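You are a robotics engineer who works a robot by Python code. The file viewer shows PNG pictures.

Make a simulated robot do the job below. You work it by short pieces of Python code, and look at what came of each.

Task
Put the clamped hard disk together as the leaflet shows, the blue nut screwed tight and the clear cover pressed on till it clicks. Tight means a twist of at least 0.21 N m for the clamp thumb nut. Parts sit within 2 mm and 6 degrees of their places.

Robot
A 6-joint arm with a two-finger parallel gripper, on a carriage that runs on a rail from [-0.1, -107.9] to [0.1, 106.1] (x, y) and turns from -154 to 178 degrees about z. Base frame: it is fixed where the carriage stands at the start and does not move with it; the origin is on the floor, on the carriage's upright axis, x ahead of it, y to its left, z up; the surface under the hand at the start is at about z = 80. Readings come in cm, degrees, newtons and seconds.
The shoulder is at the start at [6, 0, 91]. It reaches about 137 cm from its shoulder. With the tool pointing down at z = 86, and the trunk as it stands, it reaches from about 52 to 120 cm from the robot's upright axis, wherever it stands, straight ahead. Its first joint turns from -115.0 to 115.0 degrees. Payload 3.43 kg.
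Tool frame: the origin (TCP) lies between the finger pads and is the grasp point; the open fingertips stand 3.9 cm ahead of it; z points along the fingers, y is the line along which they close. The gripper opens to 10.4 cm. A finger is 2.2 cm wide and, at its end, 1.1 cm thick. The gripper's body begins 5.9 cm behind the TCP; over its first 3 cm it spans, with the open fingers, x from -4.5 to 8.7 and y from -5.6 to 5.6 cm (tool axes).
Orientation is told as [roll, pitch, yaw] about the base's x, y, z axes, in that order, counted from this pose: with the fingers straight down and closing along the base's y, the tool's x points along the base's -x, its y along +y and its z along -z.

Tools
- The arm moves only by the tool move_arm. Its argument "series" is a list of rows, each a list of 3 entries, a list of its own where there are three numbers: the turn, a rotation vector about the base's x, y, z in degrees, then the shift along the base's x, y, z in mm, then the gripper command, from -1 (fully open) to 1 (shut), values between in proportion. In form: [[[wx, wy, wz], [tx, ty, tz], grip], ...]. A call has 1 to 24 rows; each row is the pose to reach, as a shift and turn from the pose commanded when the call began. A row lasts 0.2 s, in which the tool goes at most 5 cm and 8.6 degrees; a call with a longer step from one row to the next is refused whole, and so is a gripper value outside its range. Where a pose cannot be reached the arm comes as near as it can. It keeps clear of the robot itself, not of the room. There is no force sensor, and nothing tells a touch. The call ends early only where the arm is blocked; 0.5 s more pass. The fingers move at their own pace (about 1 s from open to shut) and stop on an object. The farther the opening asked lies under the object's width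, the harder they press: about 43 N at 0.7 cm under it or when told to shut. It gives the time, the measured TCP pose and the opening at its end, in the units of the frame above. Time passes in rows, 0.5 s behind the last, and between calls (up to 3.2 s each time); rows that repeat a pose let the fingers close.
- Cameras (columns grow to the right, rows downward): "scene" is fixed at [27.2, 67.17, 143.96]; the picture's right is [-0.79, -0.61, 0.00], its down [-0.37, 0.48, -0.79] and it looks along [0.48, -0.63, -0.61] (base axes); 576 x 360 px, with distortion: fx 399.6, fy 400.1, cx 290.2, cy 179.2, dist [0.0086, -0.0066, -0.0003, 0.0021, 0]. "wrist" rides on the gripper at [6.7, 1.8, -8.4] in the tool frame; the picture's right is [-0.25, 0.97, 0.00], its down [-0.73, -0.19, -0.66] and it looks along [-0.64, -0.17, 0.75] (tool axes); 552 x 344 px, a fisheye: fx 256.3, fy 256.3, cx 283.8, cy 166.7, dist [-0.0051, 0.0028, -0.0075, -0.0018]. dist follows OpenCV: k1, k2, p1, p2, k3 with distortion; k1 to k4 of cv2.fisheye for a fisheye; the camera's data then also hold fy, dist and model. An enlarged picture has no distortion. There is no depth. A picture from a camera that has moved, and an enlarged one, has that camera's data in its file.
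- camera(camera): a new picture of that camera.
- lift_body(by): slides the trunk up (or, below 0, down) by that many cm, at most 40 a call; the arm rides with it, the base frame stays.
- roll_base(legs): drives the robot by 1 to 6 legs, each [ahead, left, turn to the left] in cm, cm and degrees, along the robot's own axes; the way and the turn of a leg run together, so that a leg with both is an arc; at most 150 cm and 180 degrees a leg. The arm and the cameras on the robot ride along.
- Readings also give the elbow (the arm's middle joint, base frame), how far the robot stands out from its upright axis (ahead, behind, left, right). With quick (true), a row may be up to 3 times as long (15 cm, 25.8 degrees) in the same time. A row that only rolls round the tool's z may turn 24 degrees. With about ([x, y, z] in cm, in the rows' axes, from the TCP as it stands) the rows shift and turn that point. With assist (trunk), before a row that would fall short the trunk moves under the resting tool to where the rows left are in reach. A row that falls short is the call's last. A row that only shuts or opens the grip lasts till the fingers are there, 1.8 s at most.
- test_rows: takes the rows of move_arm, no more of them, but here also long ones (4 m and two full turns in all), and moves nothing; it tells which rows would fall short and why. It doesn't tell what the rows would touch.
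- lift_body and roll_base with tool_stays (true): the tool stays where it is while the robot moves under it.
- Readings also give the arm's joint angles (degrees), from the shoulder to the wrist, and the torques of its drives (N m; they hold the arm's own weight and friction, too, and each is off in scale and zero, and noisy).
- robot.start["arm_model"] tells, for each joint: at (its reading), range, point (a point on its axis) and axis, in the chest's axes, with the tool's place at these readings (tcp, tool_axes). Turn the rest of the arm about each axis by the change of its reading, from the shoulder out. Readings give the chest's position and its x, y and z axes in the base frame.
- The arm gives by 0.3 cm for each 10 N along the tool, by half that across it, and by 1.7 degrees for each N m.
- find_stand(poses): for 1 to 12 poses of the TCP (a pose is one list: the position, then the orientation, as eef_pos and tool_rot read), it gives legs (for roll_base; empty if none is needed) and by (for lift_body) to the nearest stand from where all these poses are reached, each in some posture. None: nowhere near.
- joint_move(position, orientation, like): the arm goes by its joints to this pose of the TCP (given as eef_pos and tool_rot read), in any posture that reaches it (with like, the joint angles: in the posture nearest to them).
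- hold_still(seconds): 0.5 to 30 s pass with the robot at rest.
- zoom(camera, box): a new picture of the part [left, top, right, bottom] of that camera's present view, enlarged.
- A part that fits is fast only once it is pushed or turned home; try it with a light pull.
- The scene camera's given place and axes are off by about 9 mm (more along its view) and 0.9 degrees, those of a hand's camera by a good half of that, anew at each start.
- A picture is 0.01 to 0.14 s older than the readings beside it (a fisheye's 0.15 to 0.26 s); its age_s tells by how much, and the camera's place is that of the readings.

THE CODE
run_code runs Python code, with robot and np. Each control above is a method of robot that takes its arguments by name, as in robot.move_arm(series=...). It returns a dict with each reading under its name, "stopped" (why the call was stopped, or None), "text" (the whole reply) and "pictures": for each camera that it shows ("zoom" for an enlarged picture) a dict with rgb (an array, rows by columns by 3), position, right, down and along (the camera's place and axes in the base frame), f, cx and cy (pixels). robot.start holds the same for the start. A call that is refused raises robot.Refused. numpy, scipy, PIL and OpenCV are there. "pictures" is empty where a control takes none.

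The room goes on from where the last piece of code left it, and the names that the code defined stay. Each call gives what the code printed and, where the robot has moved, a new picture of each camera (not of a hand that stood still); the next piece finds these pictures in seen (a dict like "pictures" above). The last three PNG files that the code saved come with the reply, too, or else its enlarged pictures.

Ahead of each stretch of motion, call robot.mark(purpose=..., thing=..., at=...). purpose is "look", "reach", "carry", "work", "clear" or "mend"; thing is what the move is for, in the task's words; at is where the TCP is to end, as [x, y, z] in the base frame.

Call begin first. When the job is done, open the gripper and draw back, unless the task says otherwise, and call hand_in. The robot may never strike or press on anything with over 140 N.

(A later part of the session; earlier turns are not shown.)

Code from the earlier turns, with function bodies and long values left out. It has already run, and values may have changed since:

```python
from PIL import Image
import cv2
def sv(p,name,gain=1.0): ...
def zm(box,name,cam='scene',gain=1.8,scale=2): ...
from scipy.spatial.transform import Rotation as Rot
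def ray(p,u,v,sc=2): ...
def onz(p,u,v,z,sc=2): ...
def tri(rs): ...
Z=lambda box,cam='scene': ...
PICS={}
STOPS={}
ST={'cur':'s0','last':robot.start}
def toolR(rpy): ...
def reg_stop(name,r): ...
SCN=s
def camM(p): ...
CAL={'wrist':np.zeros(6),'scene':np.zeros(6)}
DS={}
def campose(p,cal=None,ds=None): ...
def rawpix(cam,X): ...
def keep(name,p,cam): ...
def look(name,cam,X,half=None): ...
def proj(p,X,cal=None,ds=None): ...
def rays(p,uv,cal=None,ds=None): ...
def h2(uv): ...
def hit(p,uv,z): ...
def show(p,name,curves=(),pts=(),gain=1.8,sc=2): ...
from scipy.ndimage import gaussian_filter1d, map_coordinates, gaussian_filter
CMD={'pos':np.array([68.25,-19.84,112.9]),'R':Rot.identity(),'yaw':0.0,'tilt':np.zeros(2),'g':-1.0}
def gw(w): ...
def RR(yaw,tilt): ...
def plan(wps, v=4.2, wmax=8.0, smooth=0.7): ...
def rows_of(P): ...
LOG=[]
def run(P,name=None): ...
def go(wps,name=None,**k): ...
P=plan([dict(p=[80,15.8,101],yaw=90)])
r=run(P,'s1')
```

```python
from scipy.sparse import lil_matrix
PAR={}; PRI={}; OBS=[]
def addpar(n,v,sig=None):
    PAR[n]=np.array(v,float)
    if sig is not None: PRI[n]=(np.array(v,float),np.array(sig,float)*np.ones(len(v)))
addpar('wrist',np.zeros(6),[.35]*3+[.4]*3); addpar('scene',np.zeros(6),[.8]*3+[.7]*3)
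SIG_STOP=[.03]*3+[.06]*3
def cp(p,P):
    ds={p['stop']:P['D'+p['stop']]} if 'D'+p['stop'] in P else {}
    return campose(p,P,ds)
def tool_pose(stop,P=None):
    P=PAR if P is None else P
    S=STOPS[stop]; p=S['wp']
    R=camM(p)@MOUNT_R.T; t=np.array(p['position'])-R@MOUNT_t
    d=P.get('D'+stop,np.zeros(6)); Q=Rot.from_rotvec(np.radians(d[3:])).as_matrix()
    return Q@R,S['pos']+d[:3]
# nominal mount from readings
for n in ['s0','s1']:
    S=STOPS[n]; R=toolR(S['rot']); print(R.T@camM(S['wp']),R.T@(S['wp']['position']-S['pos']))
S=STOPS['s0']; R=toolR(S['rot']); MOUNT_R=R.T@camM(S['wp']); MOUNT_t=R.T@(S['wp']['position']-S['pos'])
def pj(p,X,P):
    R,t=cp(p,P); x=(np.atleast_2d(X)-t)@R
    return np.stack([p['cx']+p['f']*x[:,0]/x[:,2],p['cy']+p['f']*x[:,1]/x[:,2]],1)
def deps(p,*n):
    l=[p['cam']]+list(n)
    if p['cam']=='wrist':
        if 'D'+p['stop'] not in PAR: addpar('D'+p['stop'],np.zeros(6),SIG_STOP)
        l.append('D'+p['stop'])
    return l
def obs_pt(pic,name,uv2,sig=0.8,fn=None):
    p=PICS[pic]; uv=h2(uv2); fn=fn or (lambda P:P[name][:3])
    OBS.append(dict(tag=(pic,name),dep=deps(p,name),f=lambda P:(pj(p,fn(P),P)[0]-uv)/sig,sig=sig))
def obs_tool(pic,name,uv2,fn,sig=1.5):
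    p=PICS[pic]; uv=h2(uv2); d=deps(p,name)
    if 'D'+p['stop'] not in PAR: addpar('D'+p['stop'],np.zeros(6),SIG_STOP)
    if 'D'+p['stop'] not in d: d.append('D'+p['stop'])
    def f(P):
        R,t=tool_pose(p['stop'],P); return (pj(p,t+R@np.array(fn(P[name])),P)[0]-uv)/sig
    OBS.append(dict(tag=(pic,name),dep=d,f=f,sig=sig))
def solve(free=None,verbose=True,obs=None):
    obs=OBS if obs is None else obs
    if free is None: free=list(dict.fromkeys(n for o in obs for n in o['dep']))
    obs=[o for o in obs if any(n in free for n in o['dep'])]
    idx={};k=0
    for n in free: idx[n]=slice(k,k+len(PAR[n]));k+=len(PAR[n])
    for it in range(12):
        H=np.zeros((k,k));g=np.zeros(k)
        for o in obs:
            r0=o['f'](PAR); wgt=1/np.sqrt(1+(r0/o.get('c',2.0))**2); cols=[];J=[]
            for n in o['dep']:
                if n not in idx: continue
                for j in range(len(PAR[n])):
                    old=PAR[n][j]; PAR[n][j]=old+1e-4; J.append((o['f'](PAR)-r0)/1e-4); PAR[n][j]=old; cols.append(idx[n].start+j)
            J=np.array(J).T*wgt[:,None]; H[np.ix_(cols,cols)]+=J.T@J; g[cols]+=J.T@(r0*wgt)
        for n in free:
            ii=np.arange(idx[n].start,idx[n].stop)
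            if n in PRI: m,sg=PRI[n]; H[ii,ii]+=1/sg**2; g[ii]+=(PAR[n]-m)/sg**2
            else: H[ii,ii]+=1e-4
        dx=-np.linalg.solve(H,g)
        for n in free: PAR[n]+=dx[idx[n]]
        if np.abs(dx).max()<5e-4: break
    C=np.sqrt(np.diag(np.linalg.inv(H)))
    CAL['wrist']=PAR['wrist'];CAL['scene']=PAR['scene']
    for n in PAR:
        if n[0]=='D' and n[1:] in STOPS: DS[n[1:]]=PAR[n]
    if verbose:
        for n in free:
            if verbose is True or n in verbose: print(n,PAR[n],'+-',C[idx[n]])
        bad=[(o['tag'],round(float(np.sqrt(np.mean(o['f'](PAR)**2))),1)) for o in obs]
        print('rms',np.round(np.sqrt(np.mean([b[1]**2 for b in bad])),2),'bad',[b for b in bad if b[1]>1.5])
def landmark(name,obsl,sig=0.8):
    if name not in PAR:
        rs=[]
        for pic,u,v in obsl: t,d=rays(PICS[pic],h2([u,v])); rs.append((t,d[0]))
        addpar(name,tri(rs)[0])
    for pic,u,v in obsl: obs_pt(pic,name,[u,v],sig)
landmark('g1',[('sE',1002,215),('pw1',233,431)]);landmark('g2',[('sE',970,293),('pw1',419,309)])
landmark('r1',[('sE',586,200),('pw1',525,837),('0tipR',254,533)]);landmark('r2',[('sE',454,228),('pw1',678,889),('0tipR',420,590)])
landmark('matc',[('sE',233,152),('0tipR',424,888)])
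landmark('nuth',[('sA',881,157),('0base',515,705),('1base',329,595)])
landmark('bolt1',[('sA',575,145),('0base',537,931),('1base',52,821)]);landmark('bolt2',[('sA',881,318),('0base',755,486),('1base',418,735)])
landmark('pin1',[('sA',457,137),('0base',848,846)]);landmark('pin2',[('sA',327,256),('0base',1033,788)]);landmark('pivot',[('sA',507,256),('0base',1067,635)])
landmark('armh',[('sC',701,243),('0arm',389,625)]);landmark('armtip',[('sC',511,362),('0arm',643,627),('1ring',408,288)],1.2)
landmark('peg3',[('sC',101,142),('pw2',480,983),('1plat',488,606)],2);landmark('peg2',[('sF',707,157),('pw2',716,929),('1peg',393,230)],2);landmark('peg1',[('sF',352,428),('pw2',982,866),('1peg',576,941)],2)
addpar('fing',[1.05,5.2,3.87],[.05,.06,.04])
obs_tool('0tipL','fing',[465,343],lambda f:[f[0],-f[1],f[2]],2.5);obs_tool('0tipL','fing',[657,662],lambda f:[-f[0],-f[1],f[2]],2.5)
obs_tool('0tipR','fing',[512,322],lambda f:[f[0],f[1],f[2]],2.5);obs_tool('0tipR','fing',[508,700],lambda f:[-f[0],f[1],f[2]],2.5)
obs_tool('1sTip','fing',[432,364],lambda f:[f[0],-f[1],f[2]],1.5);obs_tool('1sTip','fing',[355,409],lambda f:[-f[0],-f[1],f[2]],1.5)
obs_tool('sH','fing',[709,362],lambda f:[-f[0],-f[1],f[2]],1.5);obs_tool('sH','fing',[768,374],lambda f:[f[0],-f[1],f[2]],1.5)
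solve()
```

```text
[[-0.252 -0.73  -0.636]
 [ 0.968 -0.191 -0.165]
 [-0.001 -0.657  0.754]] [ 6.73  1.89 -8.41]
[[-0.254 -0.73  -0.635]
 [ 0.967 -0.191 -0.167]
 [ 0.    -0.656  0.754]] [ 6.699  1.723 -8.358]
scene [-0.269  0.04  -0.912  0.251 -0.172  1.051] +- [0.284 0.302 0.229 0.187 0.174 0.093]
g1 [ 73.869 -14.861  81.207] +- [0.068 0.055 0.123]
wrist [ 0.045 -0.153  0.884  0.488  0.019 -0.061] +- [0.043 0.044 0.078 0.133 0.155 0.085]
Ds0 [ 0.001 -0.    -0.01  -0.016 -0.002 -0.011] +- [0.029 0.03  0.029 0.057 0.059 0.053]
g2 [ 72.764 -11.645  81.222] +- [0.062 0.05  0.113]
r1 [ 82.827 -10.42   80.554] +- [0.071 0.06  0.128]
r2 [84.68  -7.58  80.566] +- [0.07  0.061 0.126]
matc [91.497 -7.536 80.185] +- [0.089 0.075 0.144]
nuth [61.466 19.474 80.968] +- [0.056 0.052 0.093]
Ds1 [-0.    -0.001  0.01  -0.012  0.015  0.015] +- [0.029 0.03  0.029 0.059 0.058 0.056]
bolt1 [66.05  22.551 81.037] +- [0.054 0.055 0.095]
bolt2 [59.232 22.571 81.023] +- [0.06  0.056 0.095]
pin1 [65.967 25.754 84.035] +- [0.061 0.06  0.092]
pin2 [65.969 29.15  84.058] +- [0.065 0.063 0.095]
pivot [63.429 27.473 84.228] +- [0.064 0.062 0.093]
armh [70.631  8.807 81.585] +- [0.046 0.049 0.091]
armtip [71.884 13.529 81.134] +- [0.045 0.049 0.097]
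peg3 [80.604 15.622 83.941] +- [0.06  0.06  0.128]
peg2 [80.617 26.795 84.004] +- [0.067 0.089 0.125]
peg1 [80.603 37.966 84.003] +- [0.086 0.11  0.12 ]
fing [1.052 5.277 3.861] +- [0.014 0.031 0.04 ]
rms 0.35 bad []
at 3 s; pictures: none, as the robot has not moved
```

```python
print({k:v for k,v in ST['last']['pictures']['wrist'].items() if k!='rgb'})
for i in range(2):
    r=robot.camera(camera='wrist'); print(r.keys()); print(r['text']); print({k:v for k,v in r['pictures']['wrist'].items() if k!='rgb'})
print({k:v for k,v in PICS['1plat'].items() if k!='rgb'})
am=robot.start['arm_model']
def fk(q,chest=(0,-0.08,90.89)):
    R=np.eye(3);t=np.zeros(3)
    for i in range(7):
        ax=np.array(am['axis'][i],float)
        if not ax.any(): continue
        Q=Rot.from_rotvec(ax/np.linalg.norm(ax)*np.radians(q[i]-am['at'][i])).as_matrix(); p=np.array(am['point'][i])
        t=t+R@(p-Q@p); R=R@Q
    return R@np.array(am['tcp'])+t+chest, R@np.array(am['tool_axes']).T
print(fk(STOPS['s1']['q']))
```

```text
Traceback (most recent call last):
  File "code14", line 2, in <module>
    print({k:v for k,v in ST['last']['pictures']['wrist'].items() if k!='rgb'})
                          ~~~~~~~~~~~~~~~~~~~~~~^^^^^^^^^
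KeyError: 'wrist'
at 3 s; pictures: none, as the robot has not moved
```

```python
print({k:v for k,v in seen['wrist'].items() if k!='rgb'})
print({k:v for k,v in STOPS['s1']['wp'].items() if k!='rgb'})
for i in range(2):
    r=robot.camera(camera='wrist'); print(r.keys()); print(r['text']); print({k:v for k,v in r['pictures']['wrist'].items() if k!='rgb'})
print({k:v for k,v in PICS['1plat'].items() if k!='rgb'})
am=robot.start['arm_model']
def fk(q,chest=(0,-0.08,90.89)):
    R=np.eye(3);t=np.zeros(3)
    for i in range(7):
        ax=np.array(am['axis'][i],float)
        if not ax.any(): continue
        Q=Rot.from_rotvec(ax/np.linalg.norm(ax)*np.radians(q[i]-am['at'][i])).as_matrix(); p=np.array(am['point'][i])
        t=t+R@(p-Q@p); R=R@Q
    return R@np.array(am['tcp'])+t+chest, R@np.array(am['tool_axes']).T
print(fk(STOPS['s1']['q']))
```

```text
{'position': array([ 78.28,   9.19, 109.55]), 'right': array([-0.968,  0.25 , -0.001]), 'down': array([0.189, 0.732, 0.655]), 'along': array([ 0.165,  0.634, -0.755]), 'f': 256.3, 'cx': 283.8, 'cy': 166.7, 'fy': 256.3, 'dist': array([-0.005,  0.003, -0.007, -0.002]), 'model': 'fisheye', 'age_s': 0.189}
{'position': array([ 78.28,   9.19, 109.55]), 'right': array([-0.968,  0.25 , -0.001]), 'down': array([0.189, 0.732, 0.655]), 'along': array([ 0.165,  0.634, -0.755]), 'f': 256.3, 'cx': 283.8, 'cy': 166.7, 'fy': 256.3, 'dist': array([-0.005,  0.003, -0.007, -0.002]), 'model': 'fisheye', 'age_s': 0.189}
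dict_keys(['stopped', 'text', 'taken', 'pictures'])
taken
{'position': array([ 78.28,   9.19, 109.55]), 'right': array([-0.968,  0.25 , -0.001]), 'down': array([0.189, 0.732, 0.655]), 'along': array([ 0.165,  0.634, -0.755]), 'f': 256.3, 'cx': 283.8, 'cy': 166.7, 'fy': 256.3, 'dist': array([-0.005,  0.003, -0.007, -0.002]), 'model': 'fisheye', 'age_s': 0.189}
dict_keys(['stopped', 'text', 'taken', 'pictures'])
taken
{'position': array([ 78.28,   9.19, 109.55]), 'right': array([-0.968,  0.25 , -0.001]), 'down': array([0.189, 0.732, 0.655]), 'along': array([ 0.165,  0.634, -0.755]), 'f': 256.3, 'cx': 283.8, 'cy': 166.7, 'fy': 256.3, 'dist': array([-0.005,  0.003, -0.007, -0.002]), 'model': 'fisheye', 'age_s': 0.189}
{'position': array([ 78.28,   9.19, 109.55]), 'right': array([-0.968,  0.25 , -0.001]), 'down': array([0.189, 0.732, 0.655]), 'along': array([ 0.165,  0.634, -0.755]), 'f': 1055.0, 'cx': 274.8, 'cy': 819.4, 'age_s': 0.189, 'cam': 'wrist', 'stop': 's1', 'name': '1plat'}
(array([ 80.039,  15.73 , 101.068]), array([[ 0.002, -1.   ,  0.001],
       [-1.   , -0.002, -0.003],
       [ 0.003, -0.001, -1.   ]]))
at 3 s; pictures: none, as the robot has not moved
```

```python
Ms=[toolR(STOPS[n]['rot']).T@camM(STOPS[n]['wp']) for n in ['s0','s1']]
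MOUNT_R=Rot.from_matrix(Ms).mean().as_matrix(); MOUNT_t=np.array([6.7,1.8,-8.4])
STOPS['s0']['cmd']=(np.array([68.25,-19.84,112.9]),0.,np.zeros(2)); STOPS['s1']['cmd']=(np.array([80,15.8,101.]),90.,np.zeros(2))
COFF=np.zeros(3)
def base_pose(n,usecmd=True):
    S=STOPS[n]; p=S['wp']; R1=toolR(S['rot']); R2=camM(p)@MOUNT_R.T
    R3=RR(S['cmd'][1],S['cmd'][2]).as_matrix()@np.diag([-1.,1,-1])
    R=Rot.from_matrix([R1,R2]+[R3]*usecmd).mean().as_matrix()
    t2=np.array(p['position'])-R2@MOUNT_t
    S['R']=R; S['t']=np.mean([S['pos'],t2]+[S['cmd'][0]+COFF]*usecmd,0); S['t2']=t2
for n in STOPS: base_pose(n)
def reg_stop(name,r):
    STOPS[name]=dict(pos=np.array(r['eef_pos'],float),rot=np.array(r['tool_rot'],float),w=r['gripper_width'],tq=r['joint torques'],q=r['joint angles'],cmd=(CMD['pos'].copy(),CMD['yaw'],CMD['tilt'].copy()))
    ST['cur']=name; ST['last']=r
    ST['wp']=robot.camera(camera='wrist')['pictures']['wrist']; STOPS[name]['wp']=ST['wp']
    base_pose(name,np.linalg.norm(STOPS[name]['pos']-CMD['pos']-COFF)<0.3)
    print('   camera-derived err',STOPS[name]['t2']-CMD['pos'])
def tool_pose(stop,P=None):
    P=PAR if P is None else P; S=STOPS[stop]; d=P.get('D'+stop)
    if d is None: return S['R'],S['t']
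    return cv2.Rodrigues(np.radians(d[3:]))[0]@S['R'],S['t']+d[:3]
SCN_R=camM(SCN)
def cp(p,P):
    if p['cam']=='wrist':
        R,t=tool_pose(p['stop'],P); t=t+R@MOUNT_t; R=R@MOUNT_R
    else: R,t=SCN_R,SCN['position']
    c=P[p['cam']]; return R@cv2.Rodrigues(np.radians(c[3:]))[0],t+R@c[:3]
def campose(p,cal=None,ds=None): return cp(p,PAR)
SIG_STOP=[.05]*3+[.08]*3
for n in ['Ds0','Ds1']: PRI[n]=(np.zeros(6),np.array(SIG_STOP))
PRI['wrist']=(np.zeros(6),np.array([.35,.35,.7,.4,.4,.4]))
def circ(c,r=None,z=None,n=120,a0=0,a1=360):
    a=np.radians(np.linspace(a0,a1,n)); r=c[3] if r is None else r; z=c[2] if z is None else z
    return np.stack([c[0]+r*np.cos(a),c[1]+r*np.sin(a),np.full(n,z)],1)
def edges(p,X,Nrm,W=5,minq=3.0,wt=None,sm=0.9):
    # search along image normals for the strongest colour edge
    if 'f32' not in p or p.get('sm')!=sm: p['f32']=gaussian_filter(p['rgb'].astype(np.float32),(sm,sm,0)); p['sm']=sm
    im=p['f32']; uv=proj(p,X); Tn=proj(p,X+0.01*Nrm[1])-uv; Tn/=np.linalg.norm(Tn,axis=1)[:,None]
    n=np.stack([Tn[:,1],-Tn[:,0]],1); sg=np.sign(((proj(p,X+0.01*Nrm[0])-uv)*n).sum(1)); n*=sg[:,None]
    ss=np.arange(-W-1,W+1.01,0.25); prof=0
    for tt in (-1.5,0,1.5):
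        q=uv[:,None]+ss[None,:,None]*n[:,None]+tt*Tn[:,None]
        prof=prof+np.stack([map_coordinates(im[...,c],[q[...,1],q[...,0]],order=1,mode='nearest') for c in range(3)],-1)/3
    G=(prof[:,4:]-prof[:,:-4]); G=np.linalg.norm(G,axis=2) if wt is None else G@np.array(wt,float); s2=ss[2:-2]
    k=np.argmax(G,1); kk=np.clip(k,2,len(s2)-3); i=np.arange(len(k)); a,b,c=G[i,kk-2],G[i,kk],G[i,kk+2]
    off=s2[kk]+0.5*np.clip(0.5*(a-c)/np.minimum(a-2*b+c,-1e-6),-1,1)
    e=uv+off[:,None]*n; H,Wd=im.shape[:2]
    ok=(k==kk)&(b>minq)&(e[:,0]>4)&(e[:,0]<Wd-5)&(e[:,1]>4)&(e[:,1]<H-5)
    return e,n,ok
def obs_curve(pic,name,fn,W=5,sig=1.5,minq=3.0,wt=None,mask=None,tag=None,extra=(),store=None):
    # fn(P)-> points (n,3), outward normal (n,3), tangent (n,3)
    store=OBS if store is None else store
    p=PICS[pic]; tag=(pic,tag or name); store[:]=[o for o in store if o['tag']!=tag]
    X,Nn,Tt=fn(PAR); e,n,ok=edges(p,X,(Nn,Tt),W,minq,wt)
    if mask is not None: ok&=mask(e,X)
    if ok.sum()<2: return
    e=e[ok];n=n[ok]
    store.append(dict(tag=tag,dep=deps(p,name,*extra),f=lambda P:((pj(p,fn(P)[0][ok],P)-e)*n).sum(1)/sig,sig=sig,c=0.6/sig,e=e,fn=fn))
def circ_fn(name,pic,ri=3,th=None,side=None,hole=False,dz=None,n=48,arc=None):
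    # circle on the top face; th: thickness (index or value) -> silhouette uses the lower edge where the wall shows; side 'far'/'near' keeps one half
    c=PAR[name]; t=campose(PICS[pic])[1]; a=np.radians(np.linspace(*(arc or (0,360)),n,endpoint=False))
    Nn=np.stack([np.cos(a),np.sin(a),0*a],1); v=t-(c[:3]+Nn*c[ri]); v[:,2]=0; v/=np.linalg.norm(v,axis=1)[:,None]
    wall=(Nn*v).sum(1)*(-1 if hole else 1)>0
    if side: m=wall if side=='wall' else ~wall; Nn=Nn[m]; wall=wall[m]
    Tt=np.cross([0,0,1.],Nn)
    def fn(P):
        c=P[name]; X=c[:3]+Nn*c[ri]
        if dz is not None: X[:,2]+=c[dz]
        if th is not None: X[:,2]-=wall*(c[th] if isinstance(th,int) else th)
        return X,Nn,Tt
    return fn
def showfit(pic,name,store=None,**k):
    store=OBS if store is None else store
    oo=[o for o in store if o['tag'][0]==pic and 'e' in o]
    a=show(pic,None,pts=[o['e'] for o in oo],**k); sc=k.get('sc',2)
    for o in oo:
        for u in proj(PICS[pic],o['fn'](PAR)[0]):
            u=(u+0.5)*sc-0.5; cv2.circle(a,tuple(int(round(x*16)) for x in u),16,(255,0,255),-1,cv2.LINE_AA,4)
    if name: Image.fromarray(a).save(name)
    return a
solve(verbose=['wrist'])
for i in (1,2,3): addpar('pl%d'%i,list(PAR['peg%d'%i][:2])+[83.7,4.75,1.25,0.15],[9,9,9,9,9,.03])
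addpar('ringA',[71.7,19.45,80.45,1.6,1.25,.4],[9,9,9,9,9,.1]); addpar('nut',list(PAR['nuth'])+[1.6,.4],[9,9,9,9,9])
look('sPl3','scene',PAR['peg3']); 
def add_round(W):
    for n,pics in dict(pl3=['1plat','pw2','sPl3','wF2'],pl2=['1peg','pw2','sF'],pl1=['1peg','sF','pw2']).items():
        for pic in pics: obs_curve(pic,n,circ_fn(n,pic,th=5),W)
    for pic in ['1ring','sC','0arm']:
        obs_curve(pic,'ringA',circ_fn('ringA',pic,side='far'),W,wt=[-1,-1,2]); obs_curve(pic,'ringA',circ_fn('ringA',pic,ri=4,side='far',hole=True),W,wt=[1,1,-2],tag='ringAi')
    for pic in ['1base','sA','0base']:
        obs_curve(pic,'nut',circ_fn('nut',pic,side='far'),W,wt=[1,0,-1]); obs_curve(pic,'nut',circ_fn('nut',pic,ri=4,n=24),min(W,4),wt=[0,0,1],tag='nuti')
for W in (10,5,3):
    add_round(W); solve(verbose=(W==3))
showfit('1plat','a.png',gain=1.3);showfit('sF','b.png');showfit('pw2','c.png')
```

```text
wrist [ 0.12  -0.193  0.955  0.557  0.102 -0.149] +- [0.046 0.046 0.082 0.148 0.165 0.095]
rms 0.27 bad []
scene [-0.136 -0.119 -0.961  0.125 -0.199  0.847] +- [0.212 0.186 0.196 0.106 0.126 0.09 ]
g1 [ 73.8   -14.851  81.195] +- [0.066 0.057 0.105]
wrist [ 0.141 -0.177  0.895  0.577  0.026 -0.152] +- [0.029 0.039 0.053 0.106 0.103 0.084]
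Ds0 [-0.006  0.012 -0.011 -0.028 -0.008  0.045] +- [0.047 0.049 0.043 0.07  0.074 0.058]
g2 [ 72.69  -11.642  81.212] +- [0.062 0.054 0.1  ]
r1 [ 82.749 -10.398  80.505] +- [0.07  0.055 0.103]
r2 [84.597 -7.556 80.508] +- [0.07  0.056 0.101]
matc [91.416 -7.498 80.102] +- [0.084 0.064 0.108]
nuth [61.346 19.401 80.943] +- [0.064 0.068 0.09 ]
Ds1 [ 0.008 -0.014  0.008 -0.032  0.016 -0.021] +- [0.047 0.048 0.043 0.074 0.072 0.062]
bolt1 [65.92  22.488 80.996] +- [0.064 0.071 0.09 ]
bolt2 [59.11  22.494 80.995] +- [0.068 0.073 0.091]
pin1 [65.844 25.695 83.993] +- [0.066 0.076 0.087]
pin2 [65.841 29.09  84.009] +- [0.07  0.08  0.088]
pivot [63.305 27.405 84.188] +- [0.069 0.079 0.088]
armh [70.524  8.778 81.557] +- [0.054 0.056 0.088]
armtip [71.752 13.467 81.11 ] +- [0.056 0.058 0.093]
peg3 [80.471 15.576 83.858] +- [0.068 0.069 0.123]
peg2 [80.477 26.757 83.904] +- [0.074 0.097 0.122]
peg1 [80.461 37.941 83.888] +- [0.09  0.117 0.115]
fing [1.048 5.258 3.868] +- [0.013 0.021 0.04 ]
pl3 [80.485 15.593 83.611  4.734  1.25   0.155] +- [0.054 0.058 0.084 0.013 9.    0.025]
pl2 [80.484 26.775 83.621  4.733  1.25   0.157] +- [0.065 0.075 0.088 0.016 9.    0.026]
pl1 [80.489 37.955 83.626  4.739  1.25   0.165] +- [0.078 0.093 0.093 0.014 9.    0.025]
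ringA [71.607 19.492 80.442  1.644  1.247  0.4  ] +- [0.057 0.063 0.087 0.009 0.009 0.1  ]
nut [61.351 19.411 80.932  1.59   0.424] +- [0.062 0.066 0.087 0.009 0.007]
rms 0.3 bad []
at 3 s; pictures: a.png, b.png, c.png
```

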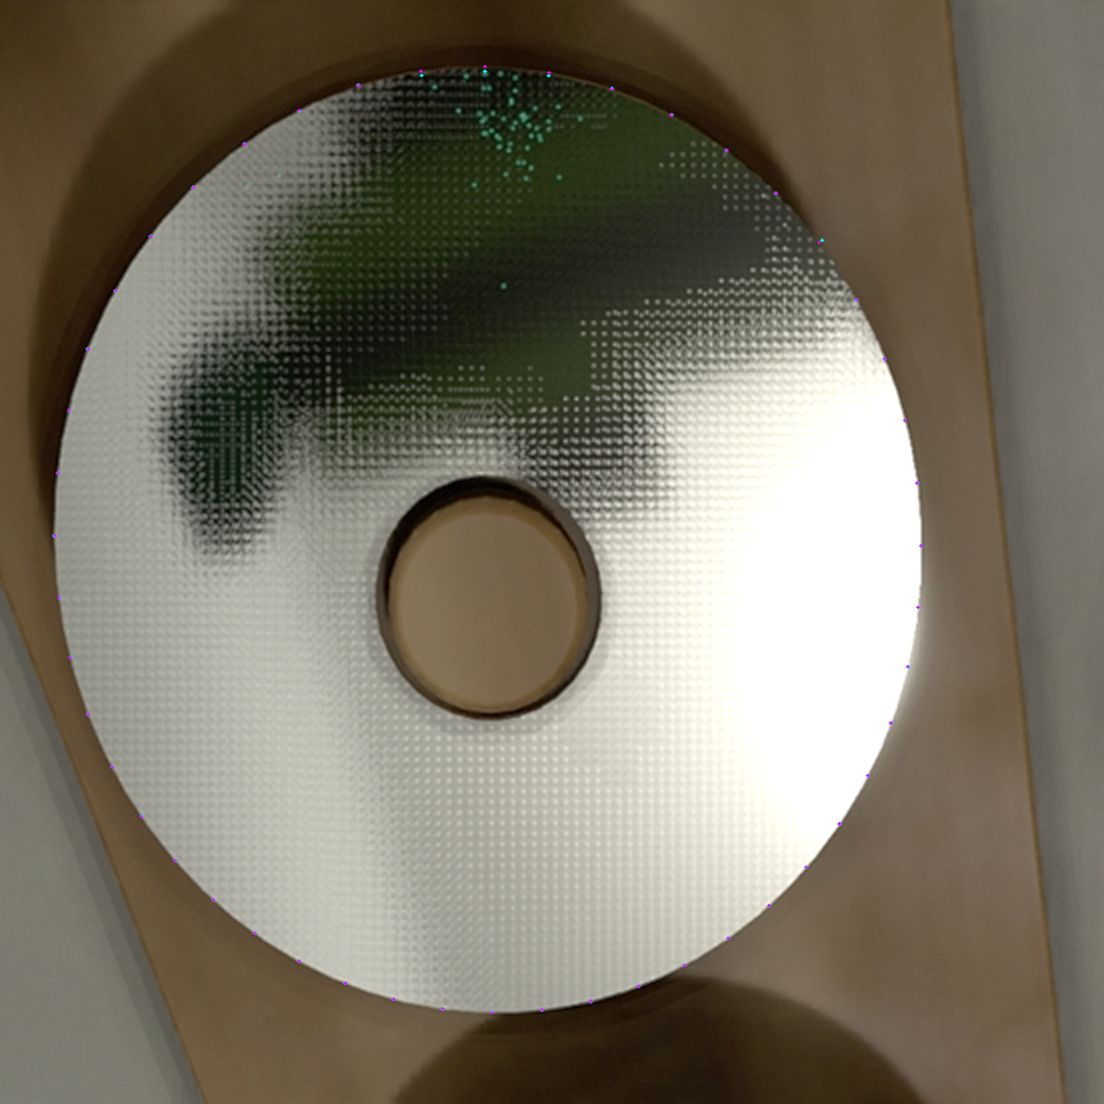

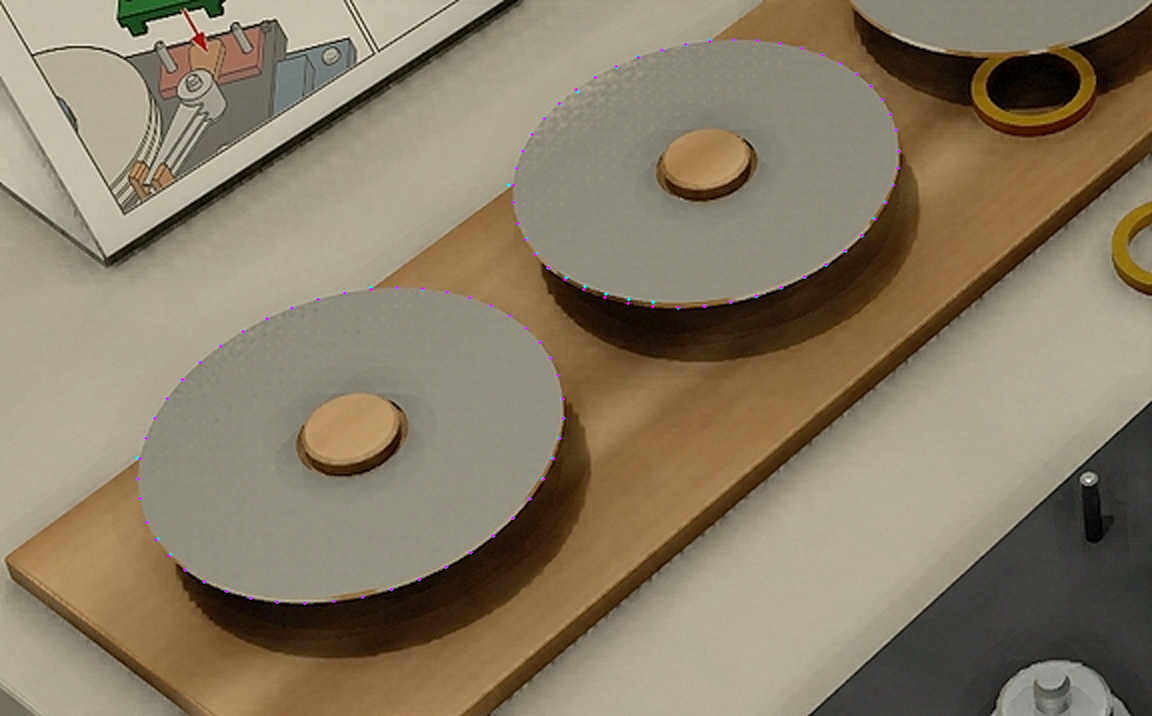

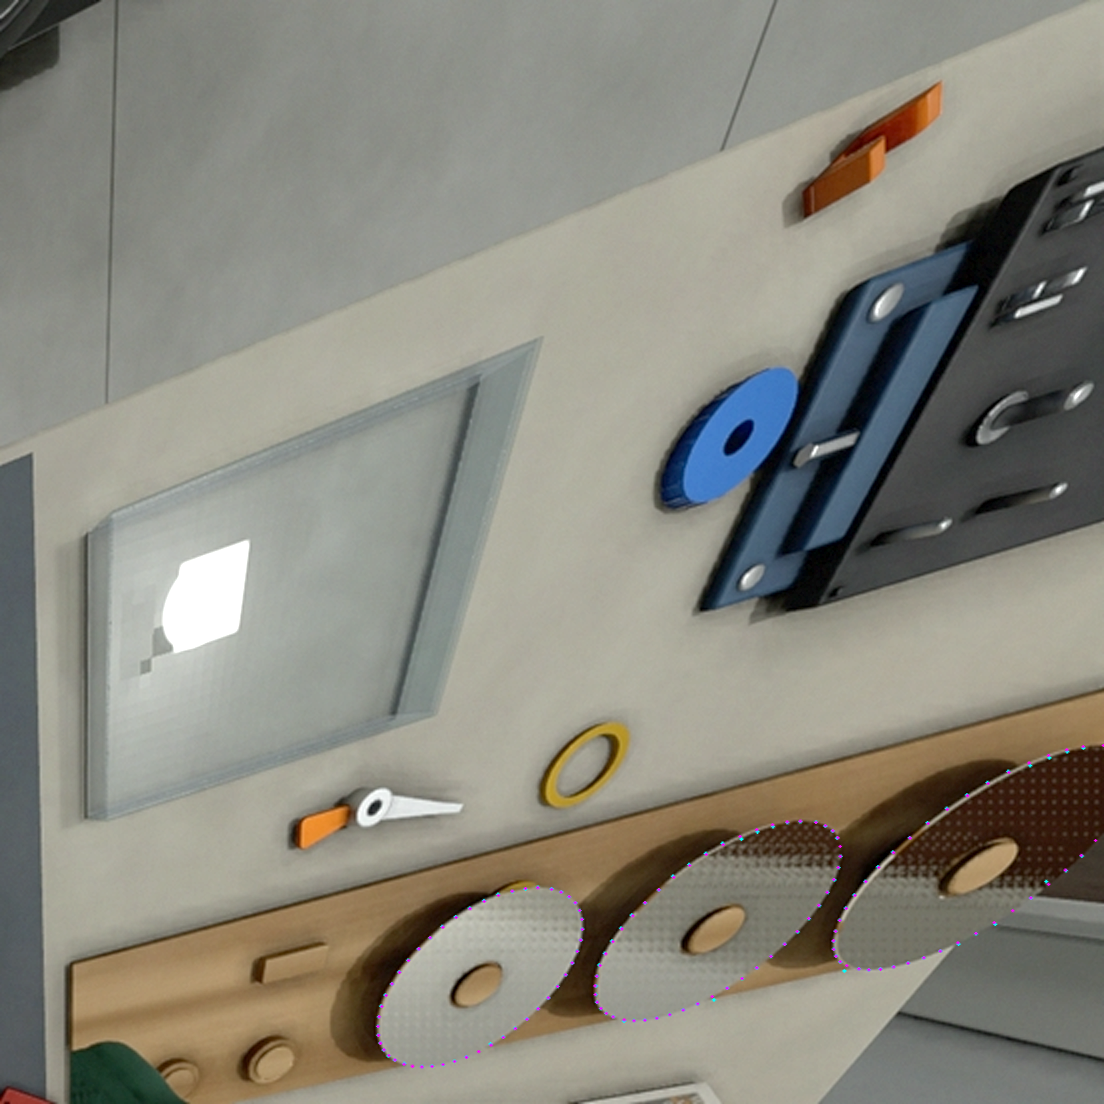

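```python
r=go([dict(p=[80.47,15.55,89.3],g=gw(9.95))],'s2',v=3.5)
look('2tipL','wrist',[80.47+5,15.55,86.4],46); look('2tipR','wrist',[80.47-5,15.55,86.4],46)
look('2plat','wrist',[80.47,15.55,83.6],110); look('2sTip','scene',[80.47,15.55,85.5],48)
look('2base','wrist',[62.5,24,82],40); look('2peg','wrist',[80.47,29,83.6],60)
show('2tipL','a.png',gain=3);show('2tipR','b.png',gain=3);show('2sTip','c.png',gain=2.2)
```

```text
Traceback (most recent call last):
  File "code10", line 42, in go
    def go(wps,name=None,**k): return run(plan(wps,**k),name)
                                      ~~~^^^^^^^^^^^^^^^^^^^^
  File "code10", line 39, in run
    reg_stop(name or 'm%d'%len(LOG),r); LOG.append((ST['cur'],CMD['pos'].copy(),CMD['yaw'],r['eef_pos'],r['tool_rot'],r['gripper_width'],r['joint torques']))
    ~~~~~~~~^^^^^^^^^^^^^^^^^^^^^^^^^^
  File "code16", line 17, in reg_stop
    base_pose(name,np.linalg.norm(STOPS[name]['pos']-CMD['pos']-COFF)<0.3)
    ~~~~~~~~~^^^^^^^^^^^^^^^^^^^^^^^^^^^^^^^^^^^^^^^^^^^^^^^^^^^^^^^^^^^^^
  File "code16", line 9, in base_pose
    R=Rot.from_matrix([R1,R2]+[R3]*usecmd).mean().as_matrix()
                              ~~~~^~~~~~~
TypeError: can't multiply sequence by non-int of type 'numpy.bool'
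at 5 s; pictures: scene, wrist
```

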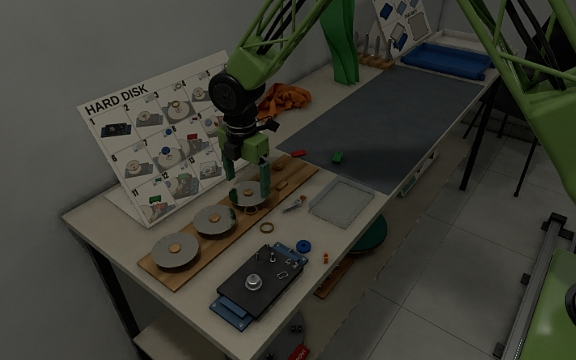

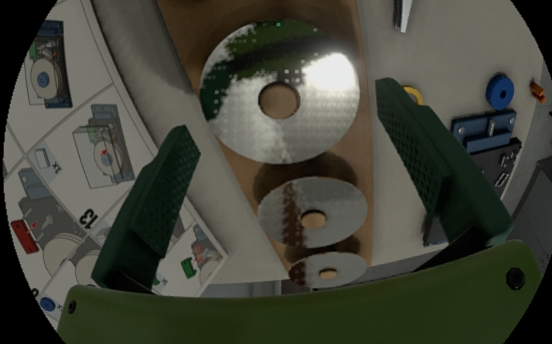

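```python
_bp=base_pose
def base_pose(n,usecmd=True): _bp(n,bool(usecmd))
r=ST['last']; reg_stop('s2',r); print(r['text'])
look('2tipL','wrist',[80.47+5,15.55,86.4],46); look('2tipR','wrist',[80.47-5,15.55,86.4],46)
look('2plat','wrist',[80.47,15.55,83.6],95); look('2sTip','scene',[80.47,15.55,85.5],48)
look('2base','wrist',[62.5,22,82],36); look('2peg','wrist',[80.47,29,83.6],60)
show('2tipL','a.png',gain=3);show('2tipR','b.png',gain=3);show('2sTip','c.png',gain=2.2)
```

```text
camera-derived err [ 0.011  0.04  -0.07 ]
clock: 4.9
eef_pos: [80.46, 15.65, 89.26]
tool_rot: [0.1, 0.1, 90.2]
gripper_width: 9.98
joint angles: [-11.9, 35.9, 0.0, 106.2, -0.1, 38.1, -78.1]
joint torques: [1.87, -60.7, 1.73, -10.92, -0.25, -0.58, 0.29]
elbow: [49.52, 9.15, 144.21]
joints allow a turn about the tool's z of: [250.0, -90.0]
trunk travel left (down, up): [-52.5, 46.5]
robot x, y, heading: [0.1, -0.13, -0.0]
stands out: [87.3, 26.5, 129.1, 130.9]
chest position: [0.01, -0.08, 90.89]
chest axes: [[1.0, 0.0, -0.0001], [0.0, 1.0, 0.0], [0.0001, 0.0, 1.0]]
at 5 s; pictures: a.png, b.png, c.png
```

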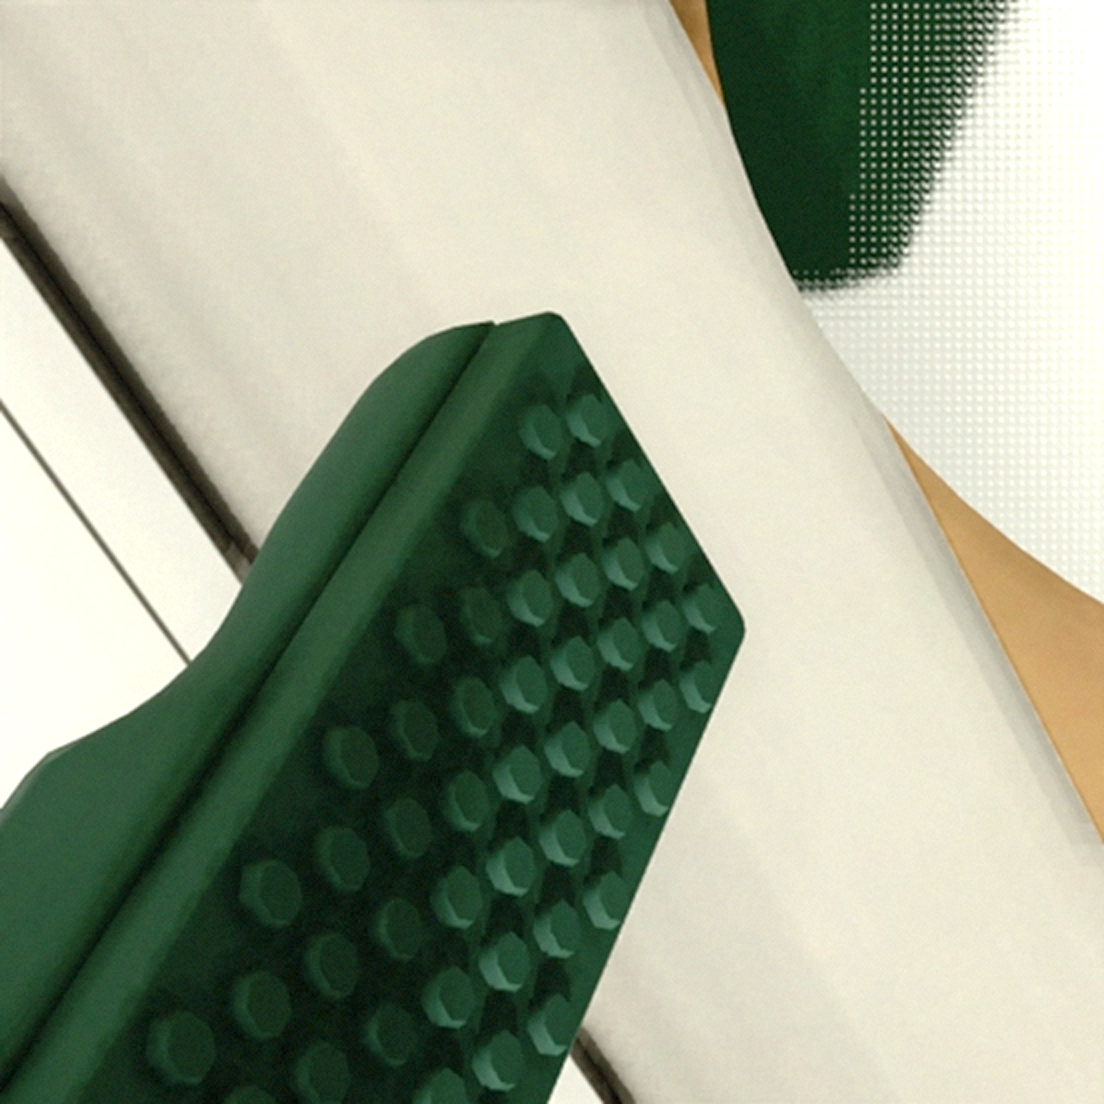

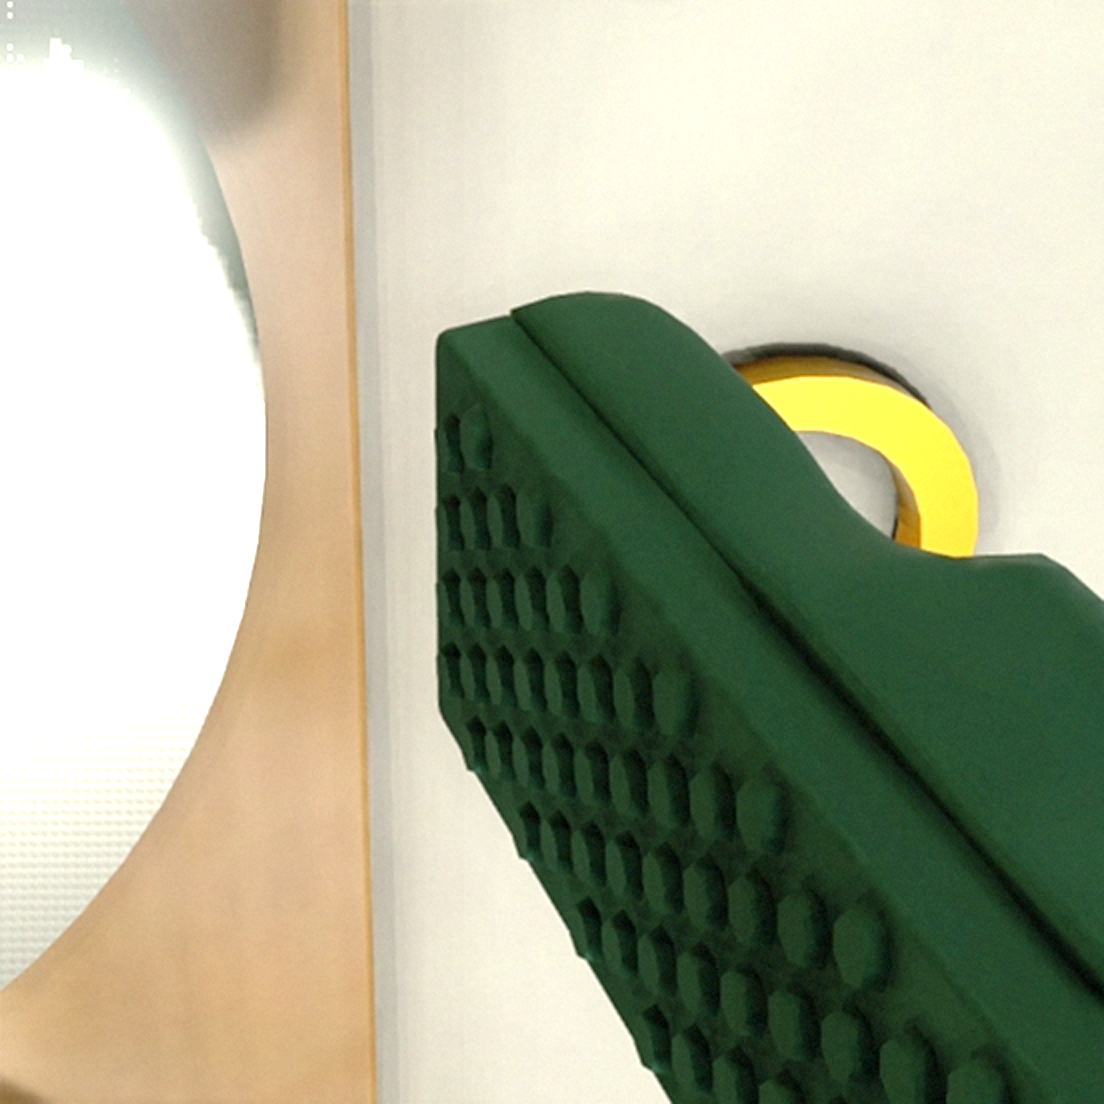

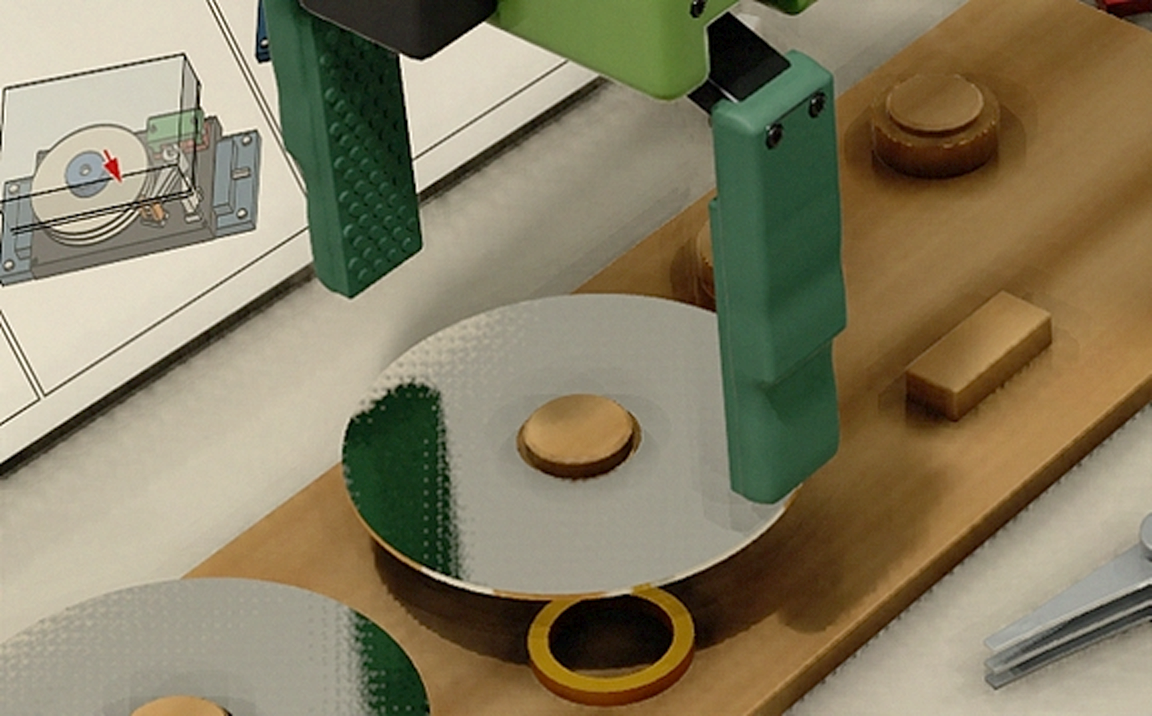

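```python
addpar('fa',[1.07],[.04])
def fing_obs(pic,side,Fn,W=6,store=None,parts='tfn'):
    stop=PICS[pic]['stop']; d=['fa','D'+stop]
    if 'D'+stop not in PAR: addpar('D'+stop,np.zeros(6),SIG_STOP)
    def mk(kind):
        def fn(P):
            b,c=P[Fn][:2]; a=P['fa'][0]; R,t=tool_pose(stop,P)
            if kind=='t': s_=np.linspace(-.8,.8,10); X=np.stack([s_,0*s_+side*b,0*s_+c],1); N=[0,0,1.];T=[1.,0,0]
            if kind=='f': s_=np.linspace(.25,1.5,8); X=np.stack([0*s_-a,0*s_+side*b,c-s_],1); N=[-1.,0,0];T=[0,0,1.]
            if kind=='n': s_=np.linspace(.12,.28,3); X=np.stack([0*s_+a,side*(b+s_),c+0*s_],1); N=[1.,0,0];T=[0,1.,0]
            return t+X@R.T,np.tile(R@N,(len(X),1)),np.tile(R@T,(len(X),1))
        return fn
    for kind in parts: obs_curve(pic,Fn,mk(kind),W,tag=Fn+kind+str(side),extra=d,store=store,sig=2.0)
OBS[:]=[o for o in OBS if o['tag'][1]!='fing']
addpar('F0',[5.25,3.89],[.06,.035]); addpar('F2',[5.05,4.1],[1,1])
for W in (14,6,3):
    fing_obs('0tipL',-1,'F0',W); fing_obs('0tipR',1,'F0',W); fing_obs('2tipL',-1,'F2',W); fing_obs('2tipR',1,'F2',W)
    if W<10:
        fing_obs('1sTip',-1,'F0',W,parts='t'); fing_obs('2sTip',-1,'F2',W,parts='t'); fing_obs('sH',-1,'F0',W,parts='t')
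    obs_curve('2plat','pl3',circ_fn('pl3','2plat',th=5),W); obs_curve('2peg','pl2',circ_fn('pl2','2peg',th=5),W); obs_curve('2peg','pl1',circ_fn('pl1','2peg',th=5),W)
    obs_curve('2base','nut',circ_fn('nut','2base',side='far'),W,wt=[1,0,-1])
    solve(verbose=['wrist','scene','F0','F2','fa','pl3','pl2','Ds0','Ds1','Ds2','matc'] if W==3 else False)
showfit('2tipL','a.png',gain=2.5);showfit('2tipR','b.png',gain=2.5);showfit('2base','c.png')
```

```text
scene [-0.311  0.137 -1.289  0.19  -0.115  0.746] +- [0.168 0.179 0.185 0.097 0.092 0.093]
wrist [ 0.156 -0.182  0.926  0.601 -0.025 -0.219] +- [0.02  0.032 0.07  0.077 0.075 0.043]
Ds0 [-0.01  -0.024 -0.021 -0.041 -0.026  0.047] +- [0.045 0.047 0.042 0.064 0.068 0.052]
matc [91.496 -7.542 79.917] +- [0.07  0.052 0.106]
Ds1 [ 0.028  0.008 -0.067 -0.062  0.017 -0.044] +- [0.035 0.037 0.033 0.064 0.061 0.052]
pl3 [80.539 15.636 83.378  4.757  1.25   0.151] +- [0.039 0.051 0.092 0.012 9.    0.024]
pl2 [80.541 26.872 83.365  4.761  1.25   0.161] +- [0.043 0.07  0.097 0.013 9.    0.021]
F0 [5.232 3.889] +- [0.027 0.035]
fa [1.06] +- [0.007]
F2 [5.026 3.812] +- [0.026 0.039]
Ds2 [-0.017  0.012  0.085  0.012  0.005  0.011] +- [0.036 0.036 0.037 0.06  0.059 0.054]
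rms 0.3 bad []
at 5 s; pictures: a.png, b.png, c.png
```

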